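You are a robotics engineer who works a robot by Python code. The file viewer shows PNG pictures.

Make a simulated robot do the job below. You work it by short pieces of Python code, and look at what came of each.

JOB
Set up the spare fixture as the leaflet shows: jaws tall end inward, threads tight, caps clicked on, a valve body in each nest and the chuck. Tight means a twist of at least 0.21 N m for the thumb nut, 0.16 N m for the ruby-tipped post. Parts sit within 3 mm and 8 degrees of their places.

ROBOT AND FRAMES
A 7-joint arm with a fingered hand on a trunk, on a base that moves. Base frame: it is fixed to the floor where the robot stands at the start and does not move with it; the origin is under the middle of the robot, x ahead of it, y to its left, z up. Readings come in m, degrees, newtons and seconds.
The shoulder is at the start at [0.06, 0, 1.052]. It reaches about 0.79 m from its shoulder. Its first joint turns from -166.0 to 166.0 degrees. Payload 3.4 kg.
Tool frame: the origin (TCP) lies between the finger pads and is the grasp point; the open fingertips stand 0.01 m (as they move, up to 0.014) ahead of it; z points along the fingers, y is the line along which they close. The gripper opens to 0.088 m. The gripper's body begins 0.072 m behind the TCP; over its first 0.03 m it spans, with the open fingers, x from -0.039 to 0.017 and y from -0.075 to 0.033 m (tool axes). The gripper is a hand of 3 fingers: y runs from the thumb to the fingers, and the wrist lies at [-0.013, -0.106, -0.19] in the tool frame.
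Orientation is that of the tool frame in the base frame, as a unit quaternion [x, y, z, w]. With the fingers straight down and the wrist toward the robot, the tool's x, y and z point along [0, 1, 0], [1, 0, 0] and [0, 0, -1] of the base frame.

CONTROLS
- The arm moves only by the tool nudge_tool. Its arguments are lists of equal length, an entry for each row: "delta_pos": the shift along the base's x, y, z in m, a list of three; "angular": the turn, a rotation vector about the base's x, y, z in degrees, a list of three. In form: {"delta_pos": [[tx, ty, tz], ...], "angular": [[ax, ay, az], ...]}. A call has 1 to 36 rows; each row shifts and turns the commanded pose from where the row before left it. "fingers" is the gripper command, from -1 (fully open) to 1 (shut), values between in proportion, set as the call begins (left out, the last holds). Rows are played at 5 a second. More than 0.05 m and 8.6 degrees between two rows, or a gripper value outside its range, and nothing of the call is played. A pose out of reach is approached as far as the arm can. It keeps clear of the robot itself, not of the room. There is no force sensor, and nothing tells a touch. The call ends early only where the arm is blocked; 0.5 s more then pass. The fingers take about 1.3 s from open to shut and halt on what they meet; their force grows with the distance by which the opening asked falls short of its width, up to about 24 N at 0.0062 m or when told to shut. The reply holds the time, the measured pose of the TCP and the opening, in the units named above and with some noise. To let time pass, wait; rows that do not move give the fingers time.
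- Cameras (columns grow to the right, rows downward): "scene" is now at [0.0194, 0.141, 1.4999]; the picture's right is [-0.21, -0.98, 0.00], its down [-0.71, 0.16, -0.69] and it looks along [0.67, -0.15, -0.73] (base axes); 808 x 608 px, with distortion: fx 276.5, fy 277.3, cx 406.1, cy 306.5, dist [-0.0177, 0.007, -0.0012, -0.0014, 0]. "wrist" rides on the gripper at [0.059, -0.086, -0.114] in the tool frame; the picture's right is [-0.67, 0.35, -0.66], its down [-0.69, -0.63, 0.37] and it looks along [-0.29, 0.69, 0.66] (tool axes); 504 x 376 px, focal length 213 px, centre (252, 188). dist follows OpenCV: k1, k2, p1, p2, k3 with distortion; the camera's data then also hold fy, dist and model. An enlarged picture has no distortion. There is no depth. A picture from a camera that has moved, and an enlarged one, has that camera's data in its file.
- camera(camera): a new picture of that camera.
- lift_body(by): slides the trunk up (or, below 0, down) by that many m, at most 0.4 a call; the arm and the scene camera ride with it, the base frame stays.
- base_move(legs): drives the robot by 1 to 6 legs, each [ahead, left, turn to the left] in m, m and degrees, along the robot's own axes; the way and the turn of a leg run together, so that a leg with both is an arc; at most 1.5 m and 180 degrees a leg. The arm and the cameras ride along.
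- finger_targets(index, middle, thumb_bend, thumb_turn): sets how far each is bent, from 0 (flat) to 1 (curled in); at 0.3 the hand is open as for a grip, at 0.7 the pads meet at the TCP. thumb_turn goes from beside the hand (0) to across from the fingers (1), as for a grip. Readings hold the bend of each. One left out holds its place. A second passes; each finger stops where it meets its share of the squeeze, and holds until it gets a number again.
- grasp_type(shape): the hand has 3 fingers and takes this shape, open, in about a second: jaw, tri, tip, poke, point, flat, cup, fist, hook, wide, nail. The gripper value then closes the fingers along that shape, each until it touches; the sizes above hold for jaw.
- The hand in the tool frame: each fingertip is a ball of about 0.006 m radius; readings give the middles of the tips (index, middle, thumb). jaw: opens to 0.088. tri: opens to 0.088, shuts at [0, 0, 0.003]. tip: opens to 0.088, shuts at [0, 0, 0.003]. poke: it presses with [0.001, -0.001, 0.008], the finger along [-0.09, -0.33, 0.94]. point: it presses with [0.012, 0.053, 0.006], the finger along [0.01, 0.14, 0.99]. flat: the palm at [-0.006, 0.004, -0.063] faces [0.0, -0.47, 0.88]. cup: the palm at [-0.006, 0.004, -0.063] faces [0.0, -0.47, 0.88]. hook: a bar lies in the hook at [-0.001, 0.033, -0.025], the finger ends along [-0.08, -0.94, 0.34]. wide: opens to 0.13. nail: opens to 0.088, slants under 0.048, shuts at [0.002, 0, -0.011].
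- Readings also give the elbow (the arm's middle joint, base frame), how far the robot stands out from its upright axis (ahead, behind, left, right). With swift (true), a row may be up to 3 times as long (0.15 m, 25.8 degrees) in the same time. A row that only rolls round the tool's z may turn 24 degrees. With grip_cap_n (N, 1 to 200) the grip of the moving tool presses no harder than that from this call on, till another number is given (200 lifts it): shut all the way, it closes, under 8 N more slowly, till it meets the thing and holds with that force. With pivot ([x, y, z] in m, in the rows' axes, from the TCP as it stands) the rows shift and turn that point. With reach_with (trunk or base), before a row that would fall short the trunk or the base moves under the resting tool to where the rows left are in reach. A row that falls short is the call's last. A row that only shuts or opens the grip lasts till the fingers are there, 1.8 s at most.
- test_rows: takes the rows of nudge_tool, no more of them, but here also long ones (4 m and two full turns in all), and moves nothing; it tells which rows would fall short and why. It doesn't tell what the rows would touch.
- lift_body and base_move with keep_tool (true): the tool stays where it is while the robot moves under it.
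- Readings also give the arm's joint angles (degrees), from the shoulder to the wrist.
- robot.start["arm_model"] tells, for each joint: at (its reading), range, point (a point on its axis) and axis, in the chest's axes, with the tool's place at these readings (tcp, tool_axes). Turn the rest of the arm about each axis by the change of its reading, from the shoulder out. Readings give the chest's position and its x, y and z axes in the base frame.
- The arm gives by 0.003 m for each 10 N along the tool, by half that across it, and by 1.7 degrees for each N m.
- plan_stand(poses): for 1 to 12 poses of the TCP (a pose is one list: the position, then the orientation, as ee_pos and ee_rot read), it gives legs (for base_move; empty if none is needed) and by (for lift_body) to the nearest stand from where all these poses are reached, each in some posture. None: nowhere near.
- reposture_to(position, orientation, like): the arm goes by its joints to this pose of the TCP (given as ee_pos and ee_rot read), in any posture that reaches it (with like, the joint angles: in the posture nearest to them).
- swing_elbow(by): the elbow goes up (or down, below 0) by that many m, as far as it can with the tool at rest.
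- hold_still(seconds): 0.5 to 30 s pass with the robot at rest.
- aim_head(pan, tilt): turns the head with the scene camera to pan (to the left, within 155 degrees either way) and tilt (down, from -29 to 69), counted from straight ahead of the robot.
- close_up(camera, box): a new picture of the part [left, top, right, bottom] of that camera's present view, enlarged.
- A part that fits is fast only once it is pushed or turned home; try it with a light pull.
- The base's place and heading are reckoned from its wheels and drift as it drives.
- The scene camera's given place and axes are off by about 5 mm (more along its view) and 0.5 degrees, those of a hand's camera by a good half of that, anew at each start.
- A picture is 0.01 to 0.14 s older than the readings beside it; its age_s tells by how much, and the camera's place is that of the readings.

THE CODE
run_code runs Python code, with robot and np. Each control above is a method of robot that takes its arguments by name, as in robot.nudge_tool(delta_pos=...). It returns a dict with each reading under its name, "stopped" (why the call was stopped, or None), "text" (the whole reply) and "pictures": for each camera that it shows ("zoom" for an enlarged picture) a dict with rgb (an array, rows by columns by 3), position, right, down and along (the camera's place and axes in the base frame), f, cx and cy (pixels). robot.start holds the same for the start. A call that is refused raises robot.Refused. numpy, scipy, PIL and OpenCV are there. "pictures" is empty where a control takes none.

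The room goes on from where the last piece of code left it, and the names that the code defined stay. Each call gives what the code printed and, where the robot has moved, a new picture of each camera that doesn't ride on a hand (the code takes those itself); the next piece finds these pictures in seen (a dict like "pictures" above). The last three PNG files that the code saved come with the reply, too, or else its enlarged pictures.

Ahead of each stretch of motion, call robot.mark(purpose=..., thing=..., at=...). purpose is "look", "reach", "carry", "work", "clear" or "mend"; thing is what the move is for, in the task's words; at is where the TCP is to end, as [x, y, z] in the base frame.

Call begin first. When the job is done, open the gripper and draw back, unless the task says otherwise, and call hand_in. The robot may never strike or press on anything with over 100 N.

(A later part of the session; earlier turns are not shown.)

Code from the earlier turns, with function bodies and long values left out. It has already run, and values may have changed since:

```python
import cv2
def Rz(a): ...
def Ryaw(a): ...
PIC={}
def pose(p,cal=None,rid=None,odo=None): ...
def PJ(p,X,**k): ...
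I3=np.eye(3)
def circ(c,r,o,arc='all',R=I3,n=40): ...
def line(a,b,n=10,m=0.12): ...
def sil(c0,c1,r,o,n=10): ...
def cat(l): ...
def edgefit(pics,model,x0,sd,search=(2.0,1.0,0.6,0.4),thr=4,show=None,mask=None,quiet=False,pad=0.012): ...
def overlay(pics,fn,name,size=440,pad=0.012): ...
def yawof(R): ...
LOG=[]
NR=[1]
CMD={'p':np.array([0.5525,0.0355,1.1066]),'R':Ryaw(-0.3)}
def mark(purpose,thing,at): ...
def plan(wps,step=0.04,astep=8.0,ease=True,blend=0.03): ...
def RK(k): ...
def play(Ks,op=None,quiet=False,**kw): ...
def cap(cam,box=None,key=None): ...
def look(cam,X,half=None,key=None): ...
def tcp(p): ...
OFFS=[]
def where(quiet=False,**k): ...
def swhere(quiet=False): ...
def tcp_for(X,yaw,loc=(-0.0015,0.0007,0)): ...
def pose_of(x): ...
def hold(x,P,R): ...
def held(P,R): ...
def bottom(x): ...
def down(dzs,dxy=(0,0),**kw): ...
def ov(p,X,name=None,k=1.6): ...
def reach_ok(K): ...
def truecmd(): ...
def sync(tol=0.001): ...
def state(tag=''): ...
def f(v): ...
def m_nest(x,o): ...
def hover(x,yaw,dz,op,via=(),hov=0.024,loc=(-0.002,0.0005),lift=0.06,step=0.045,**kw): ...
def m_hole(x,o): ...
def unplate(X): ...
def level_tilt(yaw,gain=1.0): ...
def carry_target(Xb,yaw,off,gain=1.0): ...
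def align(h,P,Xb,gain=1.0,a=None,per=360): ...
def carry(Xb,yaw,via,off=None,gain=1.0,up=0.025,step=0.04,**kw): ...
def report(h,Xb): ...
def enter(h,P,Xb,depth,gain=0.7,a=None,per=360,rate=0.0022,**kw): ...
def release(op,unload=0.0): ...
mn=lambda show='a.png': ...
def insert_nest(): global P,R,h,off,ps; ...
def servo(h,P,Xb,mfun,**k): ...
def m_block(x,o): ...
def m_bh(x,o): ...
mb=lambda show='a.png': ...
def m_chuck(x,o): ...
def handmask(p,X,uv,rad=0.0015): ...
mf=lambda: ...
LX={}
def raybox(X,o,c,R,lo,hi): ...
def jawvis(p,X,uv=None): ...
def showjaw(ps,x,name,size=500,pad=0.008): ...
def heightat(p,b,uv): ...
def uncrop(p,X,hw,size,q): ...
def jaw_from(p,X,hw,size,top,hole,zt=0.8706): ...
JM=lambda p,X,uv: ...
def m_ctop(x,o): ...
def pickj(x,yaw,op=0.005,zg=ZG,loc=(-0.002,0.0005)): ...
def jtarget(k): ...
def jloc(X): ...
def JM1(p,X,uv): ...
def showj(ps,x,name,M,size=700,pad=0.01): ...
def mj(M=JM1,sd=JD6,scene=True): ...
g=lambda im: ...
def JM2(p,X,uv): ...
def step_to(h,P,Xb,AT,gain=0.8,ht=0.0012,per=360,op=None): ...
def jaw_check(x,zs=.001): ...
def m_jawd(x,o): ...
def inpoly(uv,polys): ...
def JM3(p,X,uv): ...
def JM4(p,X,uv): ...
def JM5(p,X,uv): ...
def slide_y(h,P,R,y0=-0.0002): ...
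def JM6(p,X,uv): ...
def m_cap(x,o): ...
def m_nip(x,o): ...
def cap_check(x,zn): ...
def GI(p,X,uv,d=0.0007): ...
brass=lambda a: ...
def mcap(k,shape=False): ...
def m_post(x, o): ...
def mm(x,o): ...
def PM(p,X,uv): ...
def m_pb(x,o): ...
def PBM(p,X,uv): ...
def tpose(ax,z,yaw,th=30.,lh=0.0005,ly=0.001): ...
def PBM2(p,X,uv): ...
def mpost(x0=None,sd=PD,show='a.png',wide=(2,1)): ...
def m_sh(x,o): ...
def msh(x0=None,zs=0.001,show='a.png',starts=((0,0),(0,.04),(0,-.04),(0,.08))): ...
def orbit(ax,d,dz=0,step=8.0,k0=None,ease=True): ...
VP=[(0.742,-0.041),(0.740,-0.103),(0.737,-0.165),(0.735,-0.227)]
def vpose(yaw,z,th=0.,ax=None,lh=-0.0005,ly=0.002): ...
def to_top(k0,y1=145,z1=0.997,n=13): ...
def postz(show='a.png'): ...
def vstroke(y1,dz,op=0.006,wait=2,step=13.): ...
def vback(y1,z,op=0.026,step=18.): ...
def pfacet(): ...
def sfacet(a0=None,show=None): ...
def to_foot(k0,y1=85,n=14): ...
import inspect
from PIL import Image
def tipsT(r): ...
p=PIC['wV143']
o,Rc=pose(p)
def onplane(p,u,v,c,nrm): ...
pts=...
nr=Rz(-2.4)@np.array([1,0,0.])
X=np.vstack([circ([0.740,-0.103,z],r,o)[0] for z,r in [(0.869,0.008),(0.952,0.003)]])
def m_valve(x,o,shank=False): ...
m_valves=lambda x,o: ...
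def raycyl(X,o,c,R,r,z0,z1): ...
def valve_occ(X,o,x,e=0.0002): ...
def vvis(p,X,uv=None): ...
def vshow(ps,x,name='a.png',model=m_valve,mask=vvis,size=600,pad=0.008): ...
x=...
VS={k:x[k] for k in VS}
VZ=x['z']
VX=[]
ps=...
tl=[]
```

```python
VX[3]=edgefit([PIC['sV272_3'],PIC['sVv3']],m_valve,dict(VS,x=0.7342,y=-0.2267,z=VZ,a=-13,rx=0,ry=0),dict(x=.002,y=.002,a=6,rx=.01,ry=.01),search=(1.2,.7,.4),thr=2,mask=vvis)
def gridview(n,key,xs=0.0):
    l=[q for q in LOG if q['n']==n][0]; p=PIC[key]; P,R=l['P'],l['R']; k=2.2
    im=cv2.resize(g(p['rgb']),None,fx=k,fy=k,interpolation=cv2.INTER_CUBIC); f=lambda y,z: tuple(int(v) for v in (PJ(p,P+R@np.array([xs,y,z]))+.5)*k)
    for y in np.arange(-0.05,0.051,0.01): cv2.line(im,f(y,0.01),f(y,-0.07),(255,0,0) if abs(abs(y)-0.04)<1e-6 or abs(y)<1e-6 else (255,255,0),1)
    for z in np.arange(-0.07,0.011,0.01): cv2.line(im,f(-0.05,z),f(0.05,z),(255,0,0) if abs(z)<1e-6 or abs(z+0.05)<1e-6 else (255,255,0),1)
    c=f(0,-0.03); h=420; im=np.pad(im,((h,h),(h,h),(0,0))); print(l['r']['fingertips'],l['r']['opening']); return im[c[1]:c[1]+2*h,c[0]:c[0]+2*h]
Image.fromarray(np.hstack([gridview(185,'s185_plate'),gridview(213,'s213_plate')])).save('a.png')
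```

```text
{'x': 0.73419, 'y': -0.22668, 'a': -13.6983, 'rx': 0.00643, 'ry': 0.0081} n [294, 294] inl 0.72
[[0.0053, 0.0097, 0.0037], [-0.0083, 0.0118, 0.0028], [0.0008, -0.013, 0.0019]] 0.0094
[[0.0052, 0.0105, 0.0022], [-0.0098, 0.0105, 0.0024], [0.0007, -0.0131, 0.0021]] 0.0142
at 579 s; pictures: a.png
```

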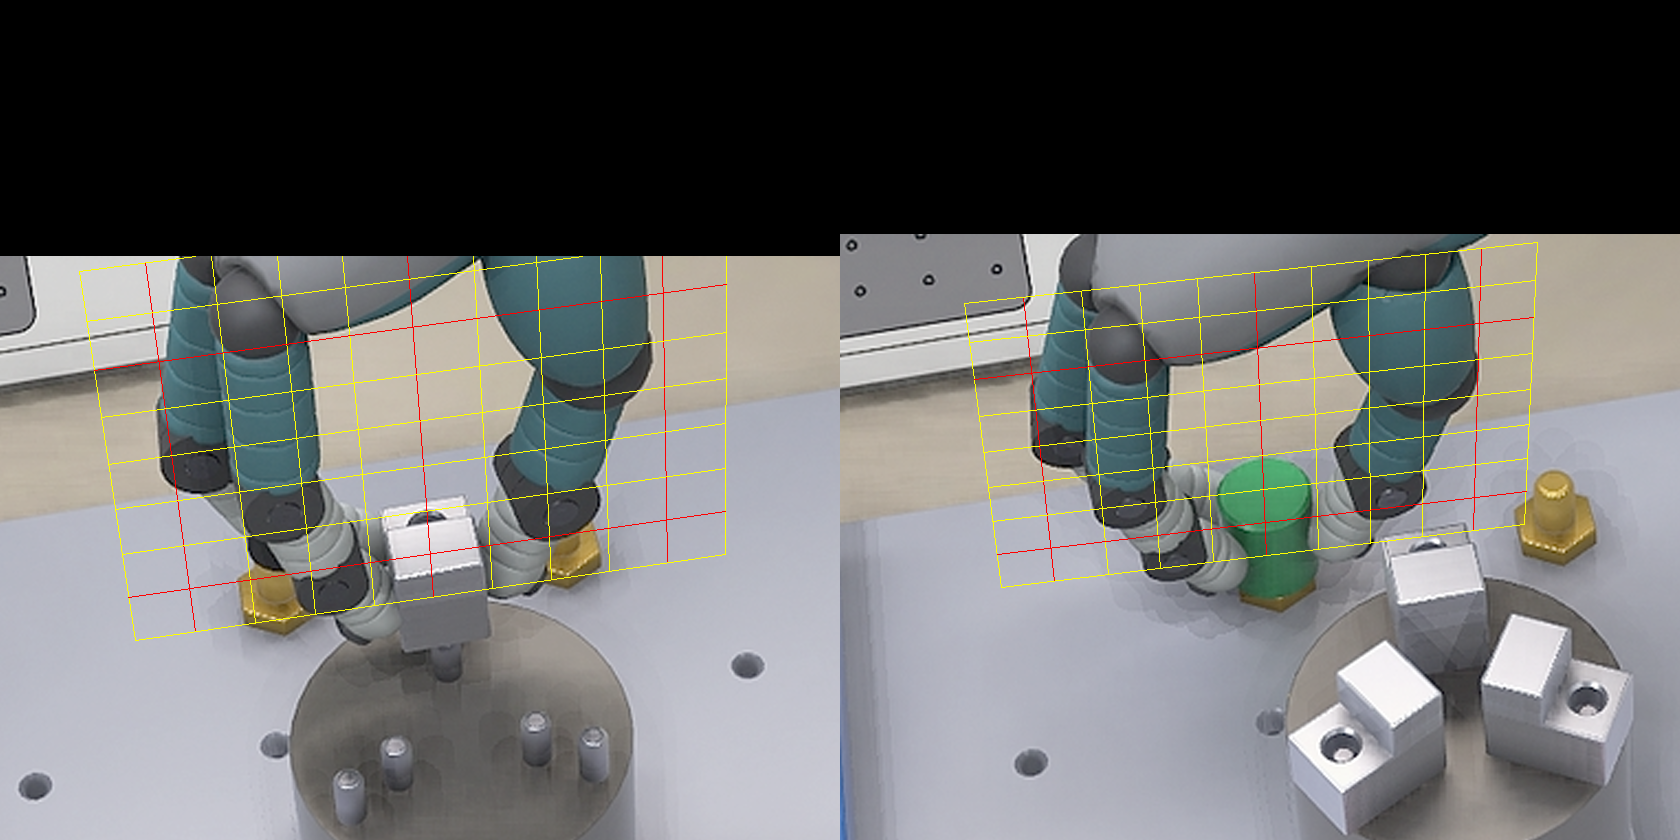

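```python
def vpick_path(i,via,loc=(0.001,-0.0005),dz=0.003,top=0.072,step=0.04):
    v=VX[i]; yaw=v['a']; tg=tcp_for([v['x'],v['y'],VZ+dz],yaw,(loc[0],loc[1],0)); q=tg-np.array([0.0005,-0.0005,0.0003])
    last=via[-1]; d=np.array(last[0])[:2]-q[:2]; d=d/np.linalg.norm(d); xh=Ryaw(yaw)[:2,0]
    w=list(via)+[(q+np.r_[0.012*xh,top],yaw+np.clip(last[1]-yaw,-1,1),np.zeros(2)),(q+[0,0,0.035],yaw,np.zeros(2)),(q+[0,0,0.012],yaw,np.zeros(2))]
    K=plan(w,step=step,astep=8.2,blend=0.03); K=np.vstack([K,np.r_[q+[0,0,0.003],yaw,0,0],np.r_[q,yaw,0,0]]); return K,tg
p0=CMD['p']; t0=CMD['tilt']
via=[(p0+np.array([0.227,-0.445,0.866])*0.06,27,t0),(np.array([0.66,0.03,0.985]),19,t0*0.35)]
K,tg=vpick_path(0,via); print(np.round(K,4)); print(reach_ok(K))
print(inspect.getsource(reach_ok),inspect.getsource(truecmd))
```

```text
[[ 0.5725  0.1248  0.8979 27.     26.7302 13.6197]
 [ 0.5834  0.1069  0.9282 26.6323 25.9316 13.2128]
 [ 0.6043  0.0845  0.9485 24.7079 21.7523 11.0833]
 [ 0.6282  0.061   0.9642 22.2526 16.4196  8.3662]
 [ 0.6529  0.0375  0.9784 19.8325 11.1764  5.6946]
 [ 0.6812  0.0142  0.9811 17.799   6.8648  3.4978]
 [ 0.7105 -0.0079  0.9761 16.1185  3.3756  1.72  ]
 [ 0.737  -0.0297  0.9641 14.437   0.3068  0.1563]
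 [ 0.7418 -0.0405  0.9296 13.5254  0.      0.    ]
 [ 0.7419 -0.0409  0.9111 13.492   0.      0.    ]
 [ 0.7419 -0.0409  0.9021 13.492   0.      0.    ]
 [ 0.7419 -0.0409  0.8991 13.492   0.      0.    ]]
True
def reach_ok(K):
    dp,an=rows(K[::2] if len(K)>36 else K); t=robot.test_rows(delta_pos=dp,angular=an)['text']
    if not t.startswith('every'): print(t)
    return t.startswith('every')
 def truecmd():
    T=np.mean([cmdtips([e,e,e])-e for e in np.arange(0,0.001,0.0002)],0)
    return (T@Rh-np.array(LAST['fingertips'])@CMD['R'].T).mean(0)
at 579 s; pictures: scene
```

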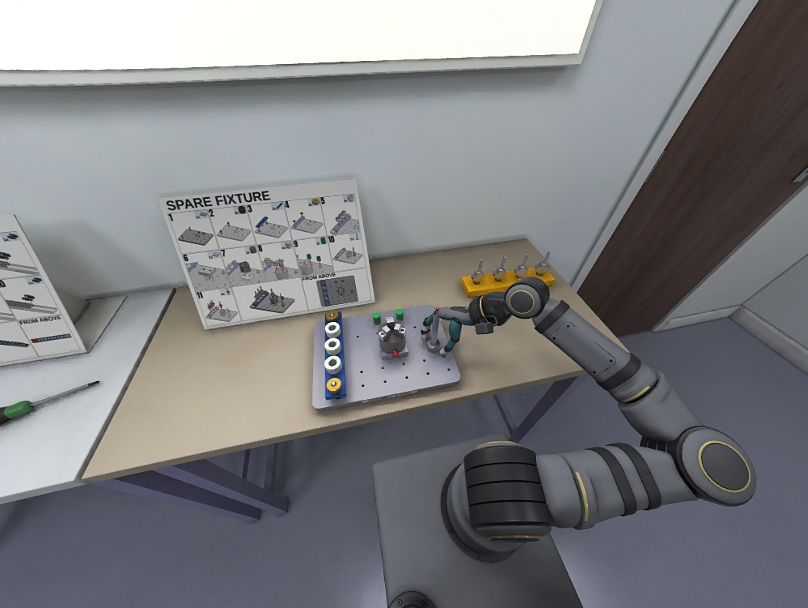

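```python
mark('reach','valve body',tg)
r=play(K); sync()
def vcheck(i,show='a.png'):
    full=cap('wrist'); v=VX[i]
    pw=look('wrist',[v['x'],v['y'],VZ+0.006],half=80,key='wVp%d_%d'%(i,NR[0]))
    x=edgefit([pw],m_valve,dict(v,rx=0,ry=0),dict(x=.002,y=.002,z=.002,a=2,rx=.01,ry=.01),search=(2.5,1.5,.8,.5),thr=2,mask=vmask)
    P,R=tcp(pw); print('valve in tool mm',np.round(R.T@(pose_of(x)[0]-P)*1e3,2),'a-yaw %.1f'%(x['a']-yawof(R)))
    vshow([pw],x,show,mask=vmask,size=800,pad=0.02); return x,pw
def vmask(p,X,uv): return vvis(p,X)&handmask(p,X,uv)
x,pw=vcheck(0)
```

```text
#273 t=581.6 P [ 0.7429 -0.0399  0.9   ] yaw 13.6 err mm [1.1 1.  0.9] deg [ 0.15 -0.21  0.09] op 0.0411 q [ 84  70 101  93 -69  62   0] chest z 0.9321 
{'x': 0.74084, 'y': -0.04017, 'z': 0.89726, 'a': 12.89554, 'rx': 0.00274, 'ry': 0.00618} n [192] inl 0.64
valve in tool mm [ 1.36 -1.92  2.61] a-yaw -0.8
at 582 s; pictures: scene, a.png
```

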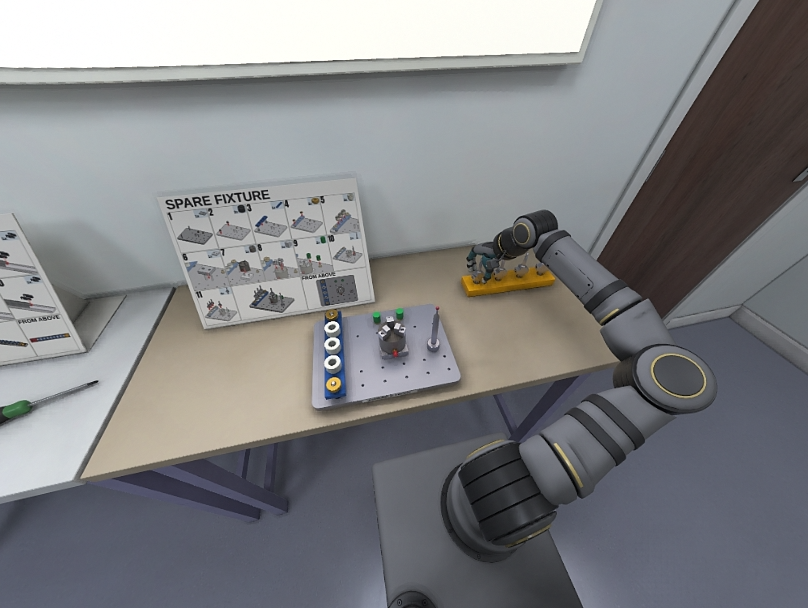

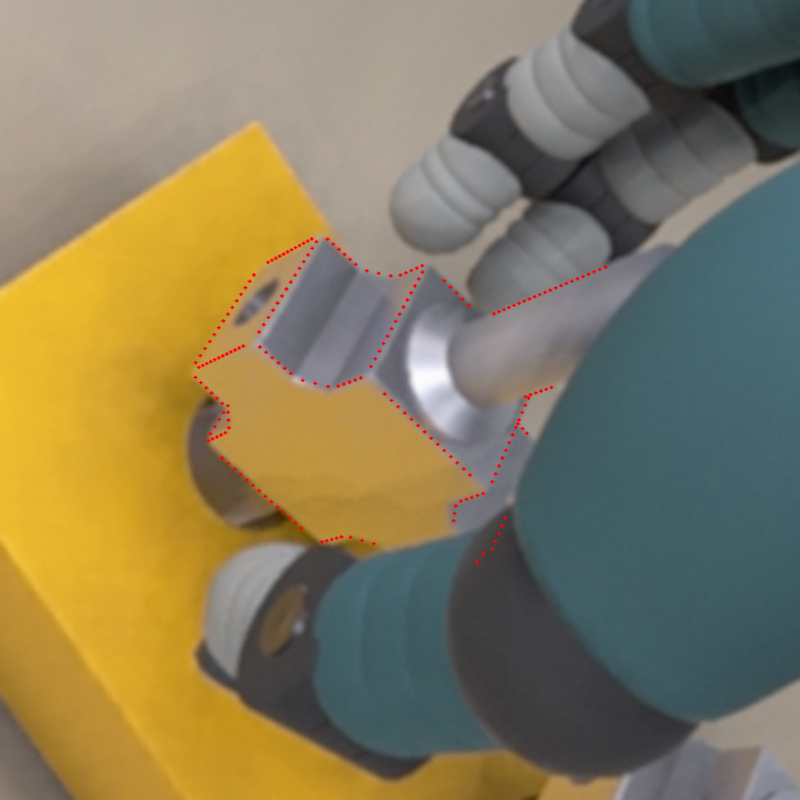

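```python
def vclose(x,pw,op=0.011):
    P,R=tcp(pw); c=R.T@(pose_of(x)[0]-P); d=R[:,1]*np.clip(0.7*(c[1]+0.0006),-0.002,0.002)+R[:,0]*(0.7*(c[0]-0.001) if abs(c[0]-0.001)>0.001 else 0); d[2]=0
    k=np.r_[CMD['p']+d,CMD['yaw'],CMD['tilt']]
    r=play(np.array([k]*5),op=op); print(r['fingertips']); return r
r=vclose(x,pw)
x,pw=vcheck(0)
swhere(True); ps=look('scene',[x['x'],x['y'],VZ+0.01],half=16)
x2=edgefit([pw,ps],m_valve,x,dict(x=.002,y=.002,z=.002,a=4,rx=.04,ry=.04),search=(1.5,.8,.5),thr=2,mask=vmask)
vshow([pw,ps],x2,mask=vmask,size=800,pad=0.015)
```

```text
#274 t=584.1 P [ 0.7419 -0.0408  0.8991] yaw 13.6 err mm [ 0.9  0.3 -0. ] deg [ 0.15 -0.21  0.09] op 0.013 q [ 84  70 101  94 -69  62   0] chest z 0.9321 
[[0.0054, 0.0111, 0.0034], [-0.0091, 0.0113, 0.0028], [-0.0001, -0.0145, 0.0032]]
{'x': 0.74181, 'y': -0.04125, 'z': 0.89475, 'a': 13.9989, 'rx': 0.01885, 'ry': 0.07271} n [157] inl 0.60
valve in tool mm [ 1.6  -0.52  3.59] a-yaw 0.4
{'x': 0.74089, 'y': -0.04069, 'z': 0.89667, 'a': 15.54714, 'rx': 0.01645, 'ry': 0.0331} n [163, 209] inl 0.53
at 584 s; pictures: scene, a.png
```

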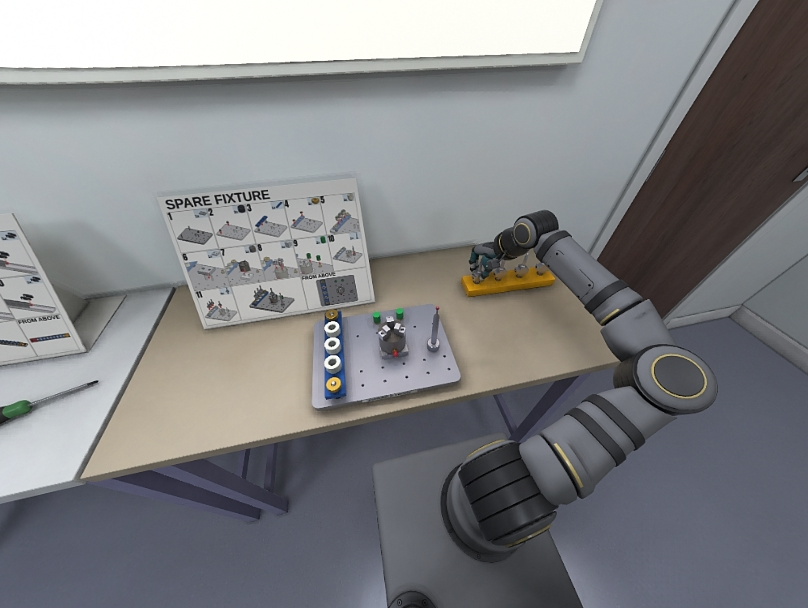

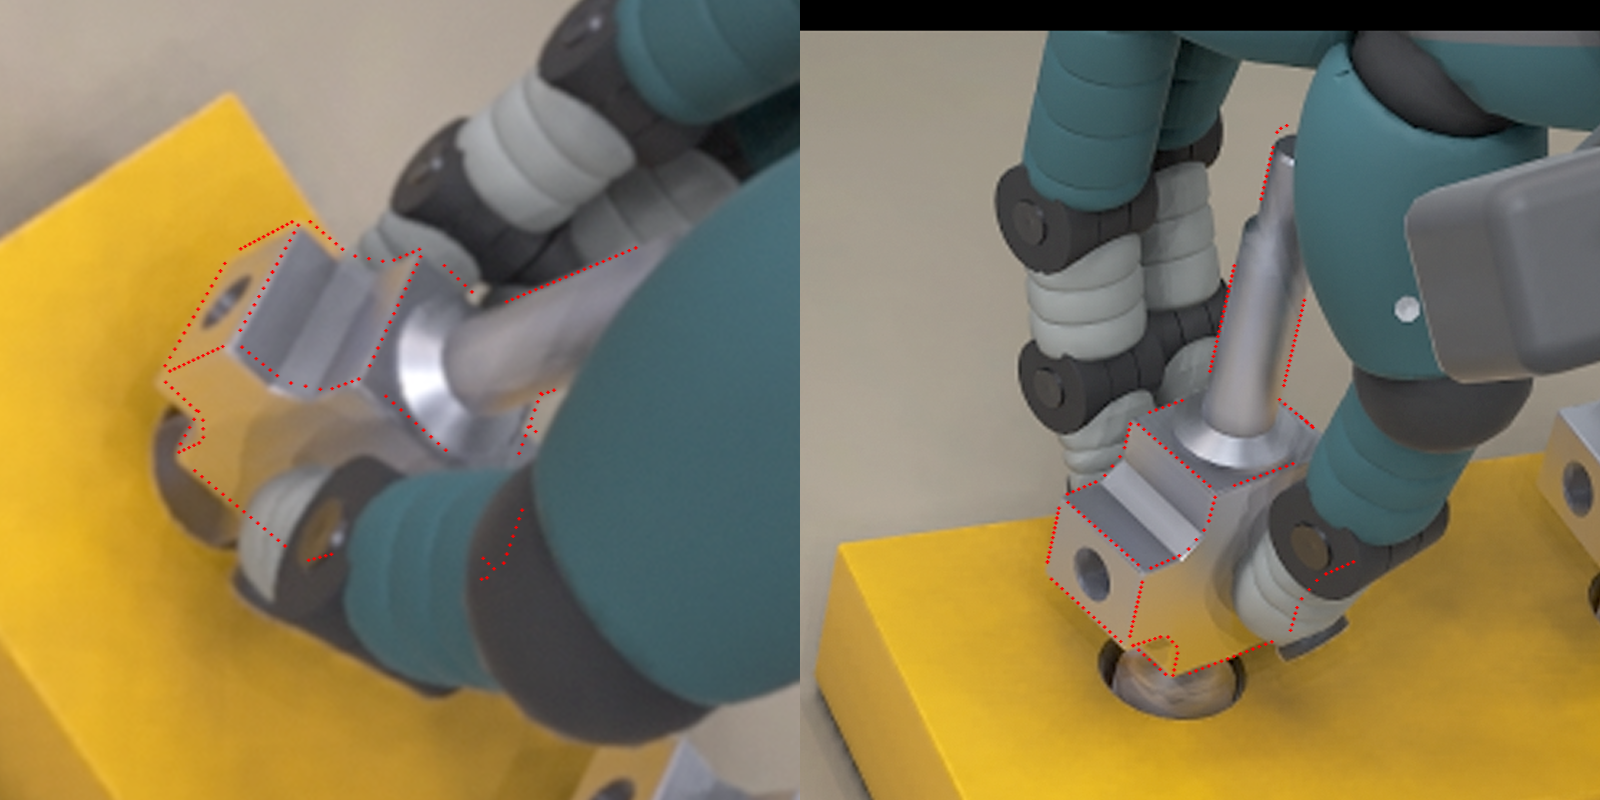

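```python
NST=[np.array([0.6383,0.3435,0.9148]),np.array([0.5941,0.3447,0.9148]),np.array([0.5501,0.3457,0.9148])]; AT=-1.4
def vcarry_path(Xb,via,c=(0.0015,-0.0009,0.003),da=0.5,tilt=np.zeros(2),up=0.03,off=np.array([0.0007,-0.0005,0.0003]),Rin=None):
    yaw=AT-da; Rr=RK(np.r_[0,0,0,yaw,tilt]); tg=np.array(Xb)+[0,0,VS['h']]-Rr@np.array(c)-off
    p0=CMD['p']; y0=CMD['yaw']; d=np.array(via[-1])[:2]-tg[:2]; d=d/np.linalg.norm(d)*0.012
    K0=np.array([np.r_[p0+[0,0,z],y0,CMD['tilt']] for z in(0.005,0.016)])
    sv=dict(CMD); CMD['p']=K0[-1][:3].copy()
    n=len(via); w=[(p0+[0,0,0.06],y0,CMD['tilt'])]+[(np.array(v),y0+(yaw-y0)*(j+1)/(n+0.5),tilt*(j+1)/(n+0.5)) for j,v in enumerate(via)]+[(tg+[d[0],d[1],up],yaw,tilt),(tg,yaw,tilt)]
    K=plan(w,step=0.04,astep=8,blend=0.03); CMD.update(sv)
    return np.vstack([K0,K]),tg
VS['h']=0.0464
K,tg=vcarry_path(NST[0]+[0,0,0.006],[(0.715,0.08,1.0),(0.675,0.24,1.005)]); print(np.round(K,4))
if reach_ok(K):
    mark('carry','valve body',tg); r=play(K); sync(); print(r['fingertips'])
    P,R,off=where(); swhere()
    c=P+R@np.array([0.0015,-0.0009,0.003]); pw=look('wrist',c-[0,0,0.015],half=80,key='wV%d'%NR[0]); ps=look('scene',c-[0,0,0.015],half=20,key='sV%d'%NR[0])
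    x=dict(VS,x=c[0],y=c[1],z=c[2],a=yawof(R)+0.5,rx=0,ry=0)
    vshow([pw,ps],x,model=m_valves,mask=vmask,size=800,pad=0.015)
```

```text
[[ 0.741  -0.0411  0.9041 13.492   0.      0.    ]
 [ 0.741  -0.0411  0.9151 13.492   0.      0.    ]
 [ 0.741  -0.0411  0.9342 13.492   0.      0.    ]
 [ 0.7371 -0.023   0.9644 12.5683  0.      0.    ]
 [ 0.7295  0.0122  0.9771 10.7813  0.      0.    ]
 [ 0.7219  0.0476  0.9891  8.9802  0.      0.    ]
 [ 0.7139  0.0837  0.9984  7.2619  0.      0.    ]
 [ 0.7048  0.1206  1.0013  5.7718  0.      0.    ]
 [ 0.6956  0.1576  1.0024  4.3477  0.      0.    ]
 [ 0.6863  0.1946  1.0036  2.9237  0.      0.    ]
 [ 0.6767  0.2316  1.0044  1.5205  0.      0.    ]
 [ 0.6651  0.2679  1.0034  0.2373  0.      0.    ]
 [ 0.6523  0.3038  1.0014 -0.9744  0.      0.    ]
 [ 0.6409  0.3356  0.9875 -1.8928  0.      0.    ]
 [ 0.6384  0.3425  0.9699 -1.9     0.      0.    ]]
#275 t=587.7 P [0.6387 0.3459 0.9716] yaw -1.9 err mm [0.2 3.5 1.7] deg [ 0.07 -0.48 -0.04] op 0.0122 q [ 52  18 105 105 -53  63  70] chest z 0.9323 
[[0.0054, 0.0111, 0.0034], [-0.0091, 0.0113, 0.0028], [0.0003, -0.0145, 0.0018]]
w275 holes 2 med 0.03 corr [ 0.56 -0.17  0.09] [-0.02 -0.03  0.05]
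tcp [0.6385 0.3448 0.9705] off mm [0.09 2.29 0.65] deg [ 0.12 -0.33  0.11]
s275 holes 11 med 0.03 corr [ 0.44 -0.25  0.35] [ 0.01  0.04 -0.  ]
at 588 s; pictures: scene, a.png
```

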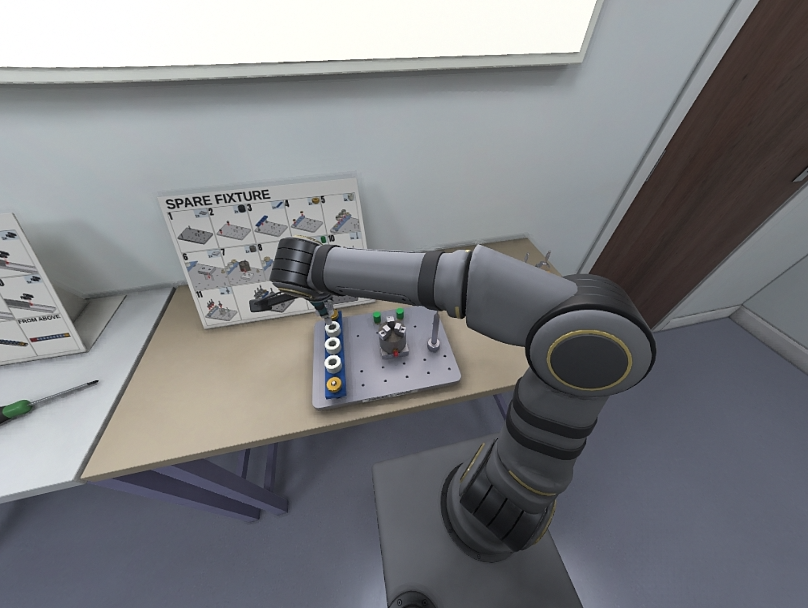

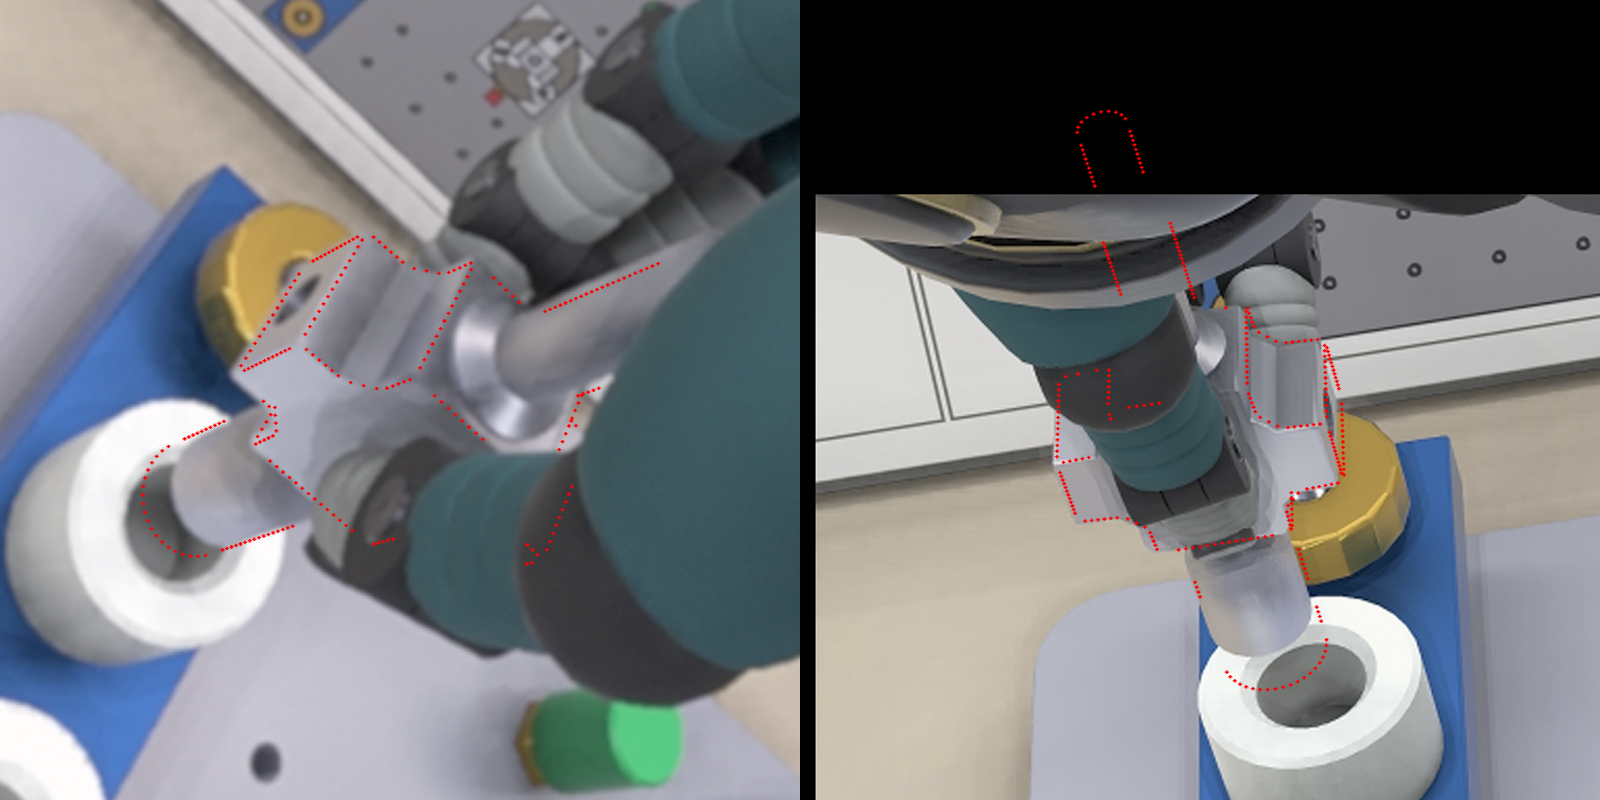

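```python
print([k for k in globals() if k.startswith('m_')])
def m_nst(x,o):
    c=np.array([x['x'],x['y'],x['z']]); 
    return cat([circ(c,x['rc'],o,'all',I3,40),circ(c-[0,0,x['dc']],x['rb'],o,'back',I3,40),circ(c-[0,0,x['do']],x['ro'],o,'back',I3,40),sil(c-[0,0,0.002],c-[0,0,0.014],x['ro'],o,10)])
NS=dict(rc=0.00935,rb=0.0074,dc=0.002,ro=0.0155,do=0.0008)
x=dict(VS,x=c[0],y=c[1]+0.001,z=c[2],a=yawof(R)+0.5,rx=0.01,ry=0.02,h=0.040,k1=0.024)
def vmask2(p,X,uv):
    m=vmask(p,X,uv); x=LX['x']; c,Rp=pose_of(x); L=(X-c)@Rp
    if p['cam']=='scene': m&=(L[:,2]<0.015)
    return m
x=edgefit([pw,ps],m_valves,x,dict(x=.002,y=.002,z=.002,a=4,rx=.04,ry=.04,h=.003,rs=.0005),search=(2,1.2,.7,.4),thr=2,mask=vmask2)
vshow([pw,ps],x,model=m_valves,mask=vmask2,size=800,pad=0.012)
def nvis(p,X,uv): return ~valve_occ(X,pose(p)[0],dict(XV['x'],k1=0.014),-0.0008)&handmask(p,X,uv,0.003)
XV=dict(x=x)
n0=edgefit([pw,ps],m_nst,dict(NS,x=NST[0][0],y=NST[0][1],z=NST[0][2]),dict(x=.001,y=.001,z=.001,ro=.001,do=.0005,rc=.0003,rb=.0003,dc=.0005),search=(1.2,.7,.4),thr=2,mask=nvis)
vshow([pw,ps],n0,'b.png',model=m_nst,mask=nvis,size=700)
report(x,NST[0]); hold(x,P,R)
```

```text
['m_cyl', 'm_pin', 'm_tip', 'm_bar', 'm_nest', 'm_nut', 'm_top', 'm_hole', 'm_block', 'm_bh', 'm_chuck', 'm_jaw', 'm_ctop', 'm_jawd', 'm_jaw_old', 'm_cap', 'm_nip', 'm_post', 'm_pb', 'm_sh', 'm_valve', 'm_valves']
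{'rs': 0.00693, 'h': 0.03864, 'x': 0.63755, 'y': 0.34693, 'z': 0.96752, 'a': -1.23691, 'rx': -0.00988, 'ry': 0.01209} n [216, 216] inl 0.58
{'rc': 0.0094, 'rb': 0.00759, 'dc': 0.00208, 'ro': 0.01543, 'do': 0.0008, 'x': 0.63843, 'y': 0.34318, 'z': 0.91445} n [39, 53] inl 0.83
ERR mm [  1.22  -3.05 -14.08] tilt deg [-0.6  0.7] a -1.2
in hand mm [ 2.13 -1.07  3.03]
at 588 s; pictures: a.png, b.png
```

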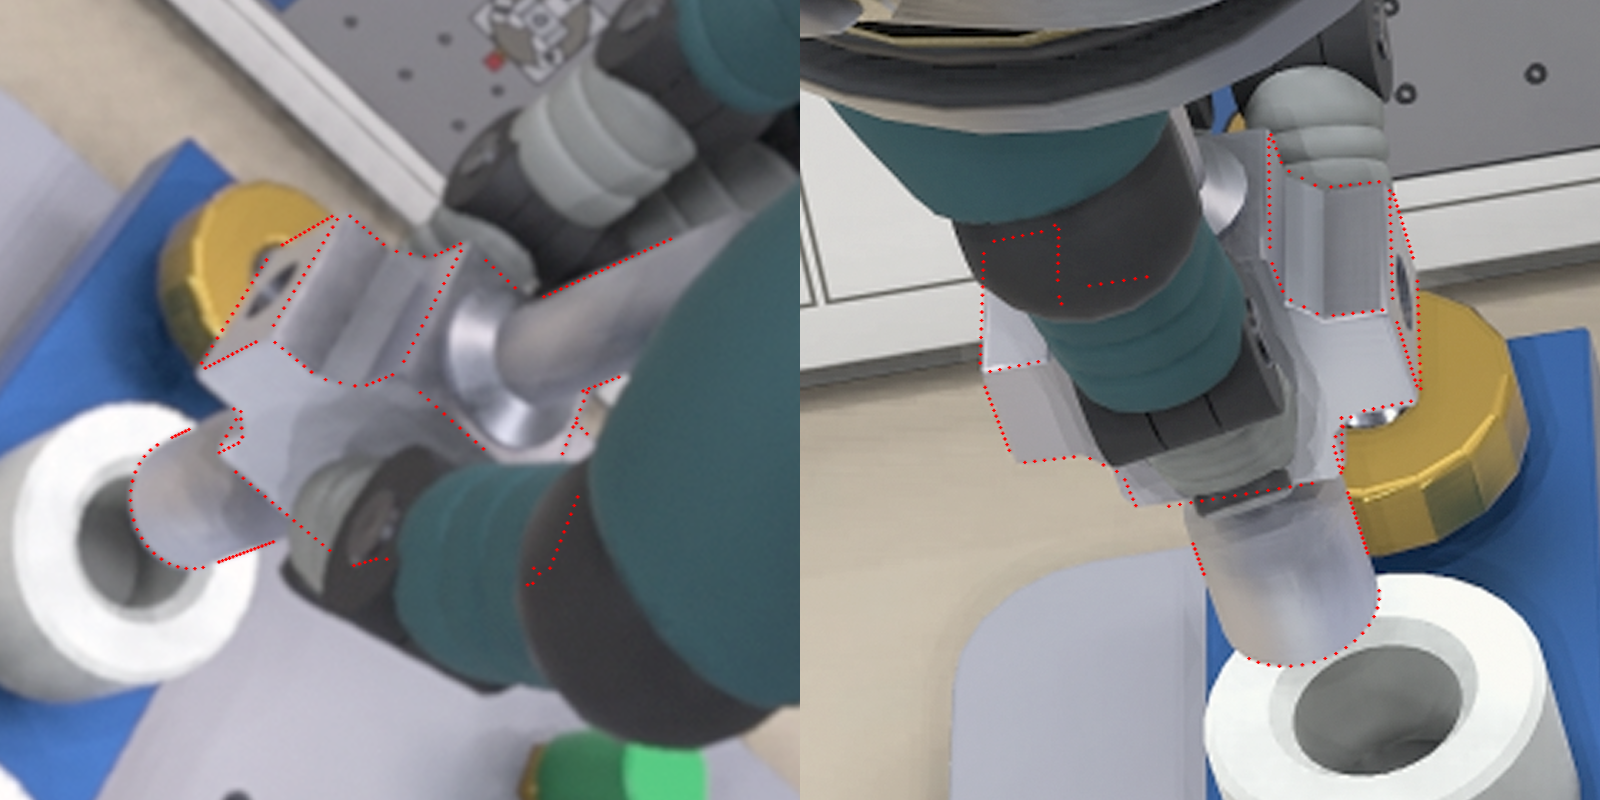

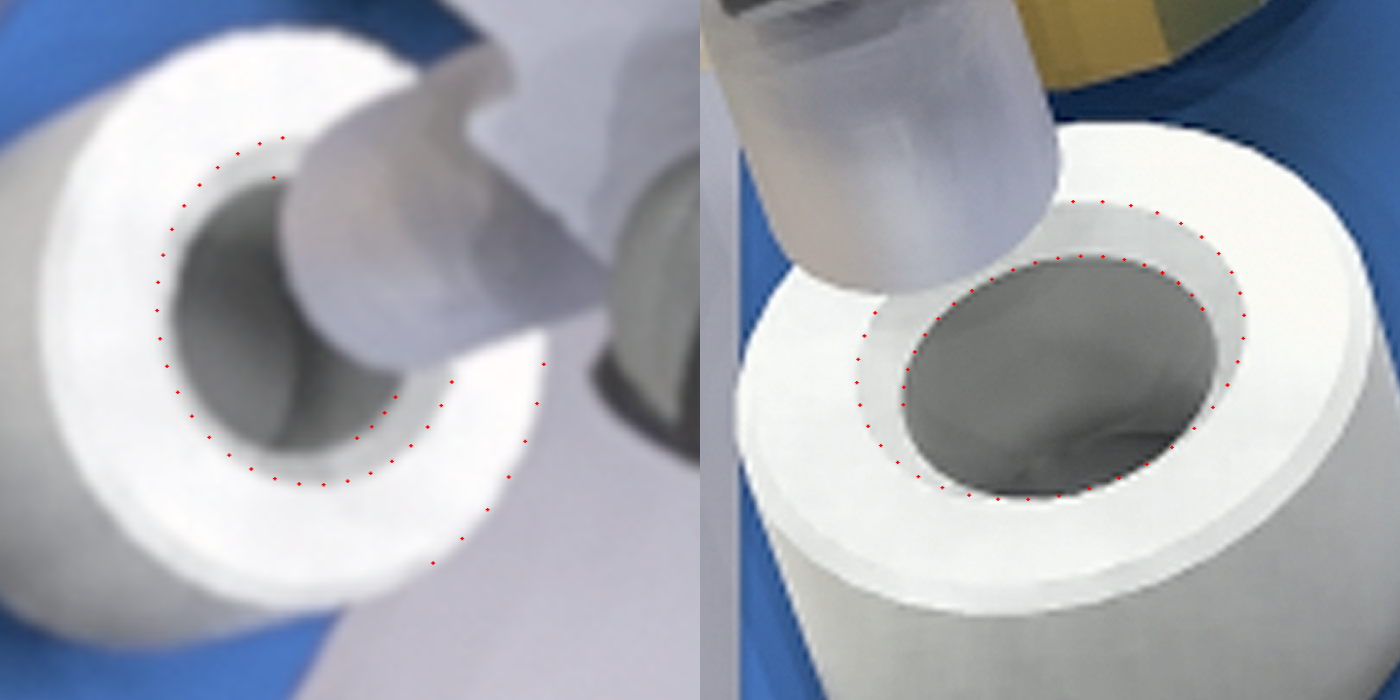

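```python
VS.update(h=0.0387,rs=0.00693,k1=0.024); NS={k:n0[k] for k in NS}
NST[0]=np.array([0.6384,0.3433,0.9146])
def vmeas(Xb,show='a.png',x0=None,sd=None):
    P,R,off=where(True); swhere(True); h=held(P,R) if x0 is None else x0; c=pose_of(h)[0]
    pw=look('wrist',c-[0,0,0.015],half=80,key='wV%d'%NR[0]); ps=look('scene',c-[0,0,0.015],half=20,key='sV%d'%NR[0])
    def mk(p,X,uv):
        m=vmask2(p,X,uv); o=pose(p)[0]
        # hidden inside or behind the rim of the seat
        t=(Xb[2]-X[:,2])/(o[2]-X[:,2]); q=X+(o-X)*t[:,None]; m&=~((X[:,2]<Xb[2])&(np.linalg.norm(q[:,:2]-Xb[:2],axis=1)>0.0088))
        return m
    x=edgefit([pw,ps],m_valves,dict(h,h=VS['h']),sd or dict(x=.002,y=.002,z=.002,a=3,rx=.03,ry=.03),search=(1.8,1.1,.7,.4),thr=2,mask=mk,quiet=True)
    vshow([pw,ps],x,show,model=m_valves,mask=mk,size=750,pad=0.012)
    print('off',np.round(off*1e3,1),'holes',OFFS[-1][5]); e=report(x,Xb); hold(x,P,R); return x,P,e
e=NST[0]-bottom(x); p0=CMD['p']; d=np.r_[e[:2]*0.72,0]
K=np.array([np.r_[p0+d*f+[0,0,dz],CMD['yaw'],0.3*f,-0.3*f] for f,dz in[(0.8,-0.005),(1,-0.0105),(1,-0.012)]])
mark('carry','valve body',NST[0]+[0,0,0.0265]); r=play(K); x,P,e=vmeas(NST[0])
```

```text
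#276 t=589.0 P [0.6391 0.341  0.9585] yaw -1.8 err mm [-0.3  0.9  0.6] deg [-0.16 -0.09  0.05] op 0.0114 q [ 54  19 105 108 -54  61  71] chest z 0.9323 
off [-1.   0.7  0.8] holes 2
ERR mm [ 1.77  1.56 -1.81] tilt deg [-1.5  1.9] a -1.2
in hand mm [ 1.89 -0.62  3.65]
at 589 s; pictures: scene, a.png
```

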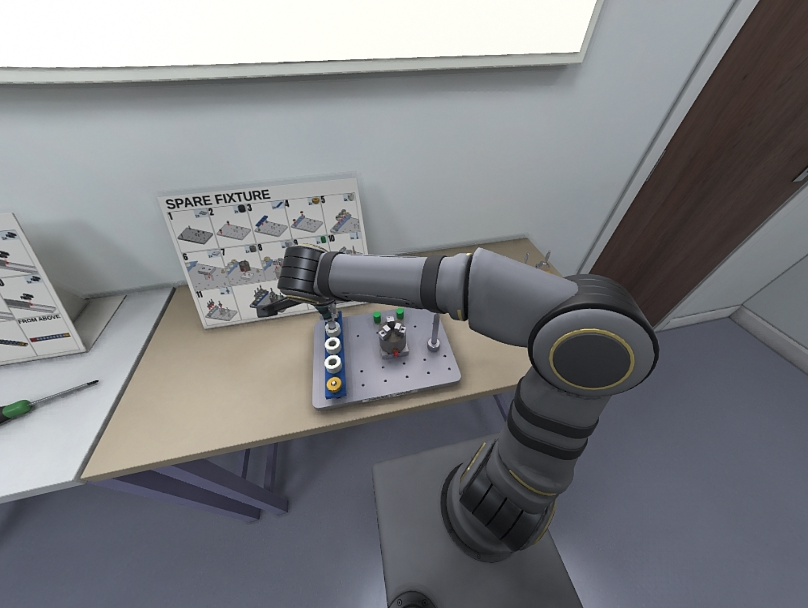

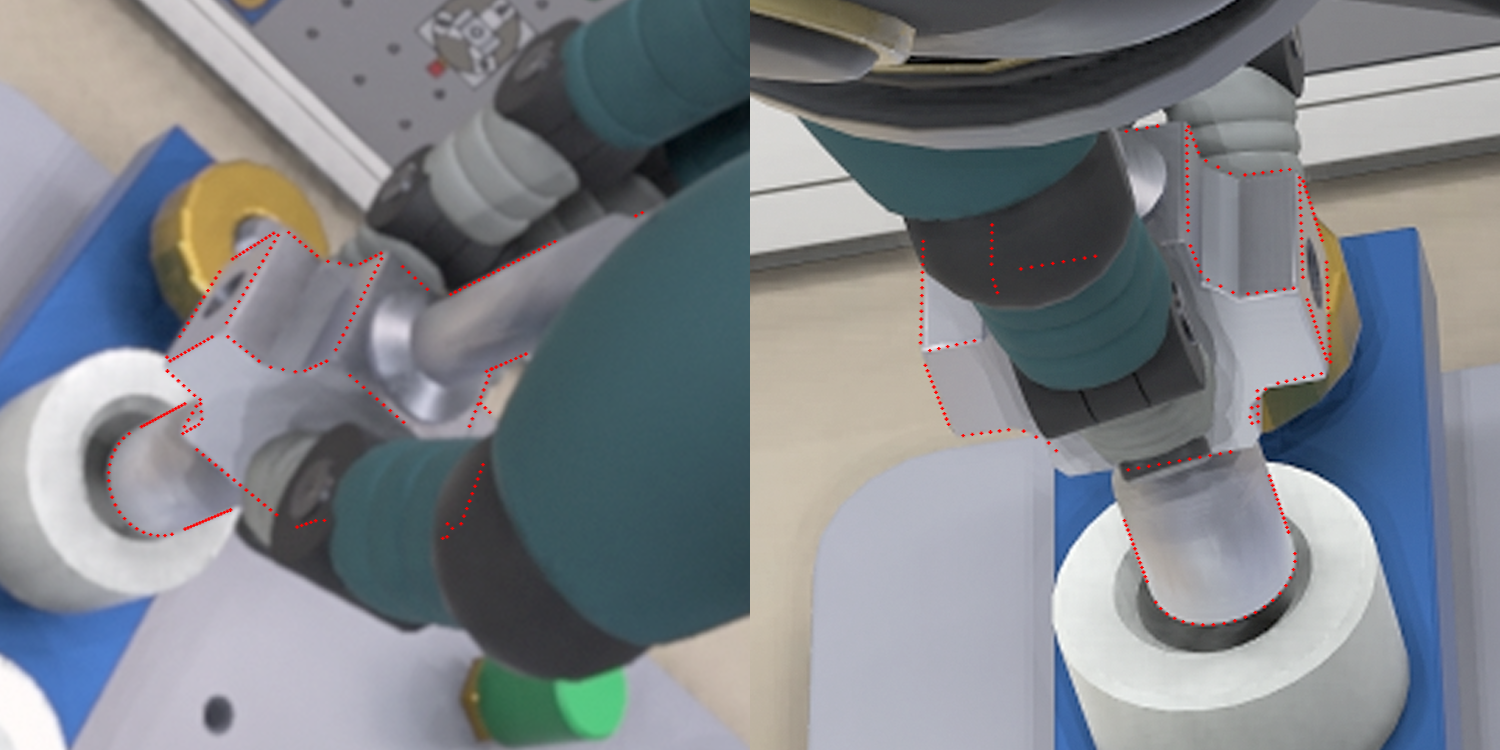

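```python
p0=CMD['p']; d=np.r_[e[:2]*0.5,0]; t=CMD['tilt']+np.array([0.4,-0.5])
K=np.array([np.r_[p0+d*f+[0,0,dz],CMD['yaw'],t] for f,dz in[(1,-0.0005),(1,-0.004),(0.9,-0.008)]])
r=play(K); x,P,e=vmeas(NST[0]); print(r['fingertips'])
```

```text
#277 t=590.2 P [0.6398 0.3415 0.9511] yaw -1.9 err mm [-0.4  0.6  1.2] deg [-0.21 -0.27  0.05] op 0.0106 q [ 54  18 105 110 -55  59  73] chest z 0.9323 
off [-0.3 -0.2  0.3] holes 2
ERR mm [0.1  0.88 6.65] tilt deg [-0.9  0.6] a -1.1
in hand mm [ 2.28 -1.3   3.52]
[[0.005, 0.0114, 0.0044], [-0.0091, 0.0109, 0.0034], [-0.0002, -0.0138, 0.0031]]
at 590 s; pictures: scene, a.png
```

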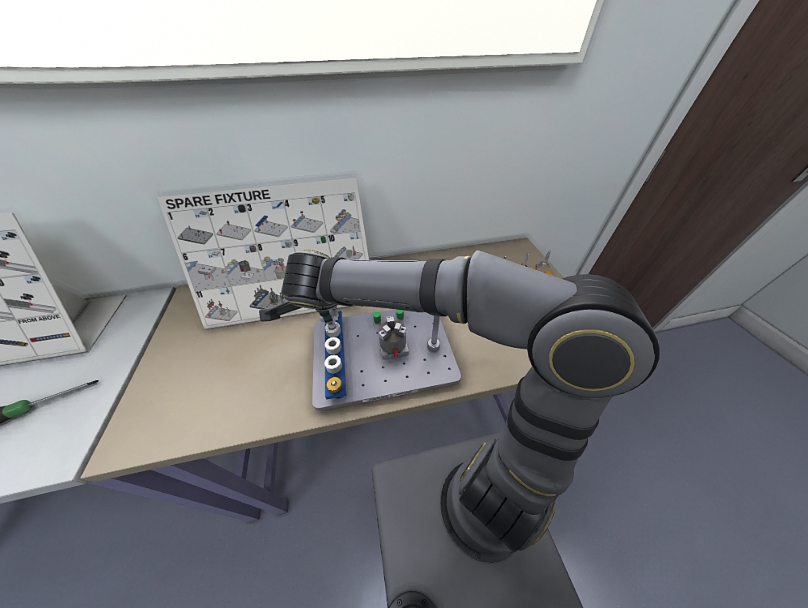

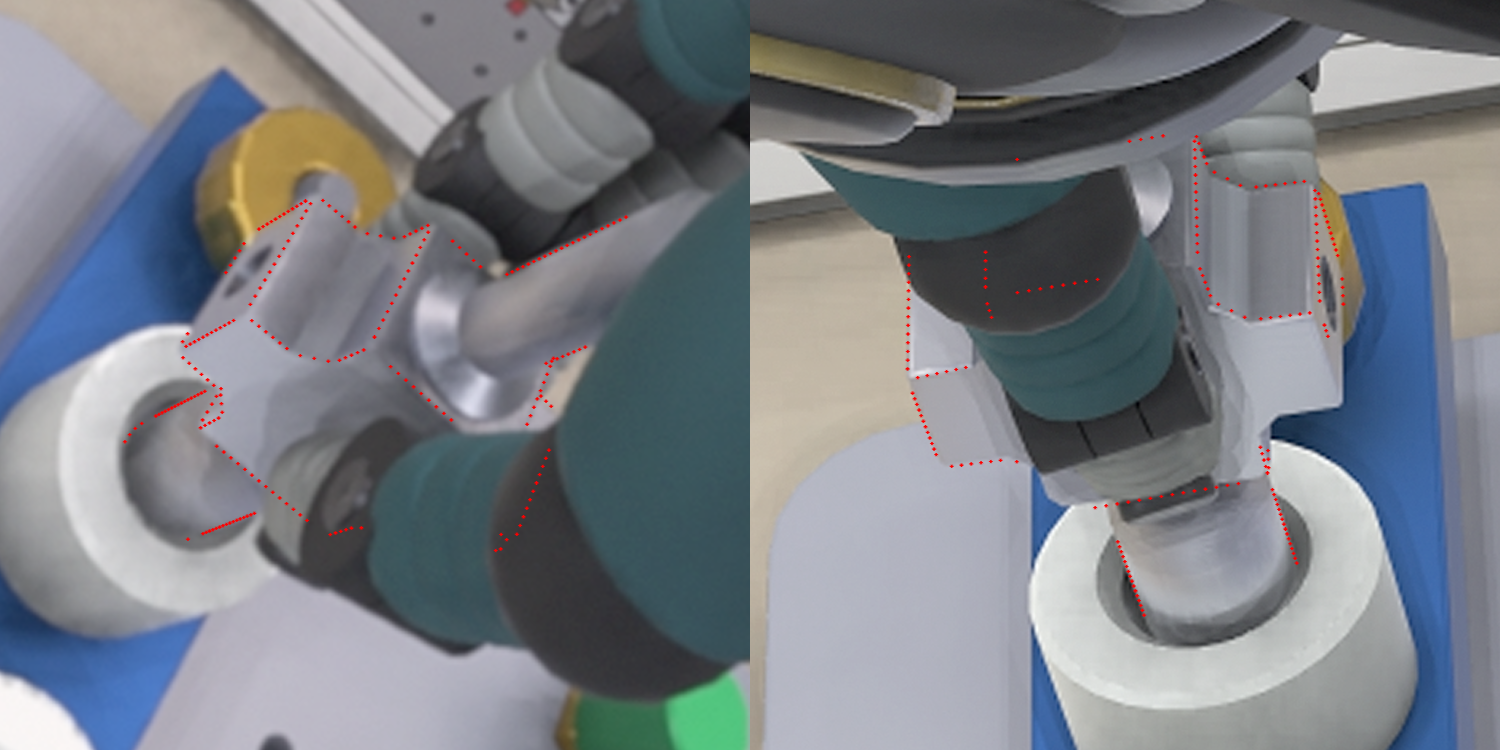

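```python
r=down([0.005,0.009,0.0105]); x,P,e=vmeas(NST[0]); print(r['fingertips'])
```

```text
#278 t=591.5 P [0.6389 0.3416 0.9404] yaw -1.9 err mm [-1.3  0.7  1. ] deg [-0.14 -0.18  0.05] op 0.0102 q [ 54  18 104 111 -56  57  74] chest z 0.9324 
off [-0.6 -1.3  0.5] holes 2
ERR mm [ 1.04  0.64 17.02] tilt deg [1.3 1.5] a -2.0
in hand mm [ 2.18 -1.35  3.68]
[[0.0045, 0.0098, 0.004], [-0.0093, 0.0108, 0.0039], [-0.0001, -0.0153, 0.0024]]
at 591 s; pictures: scene, a.png
```

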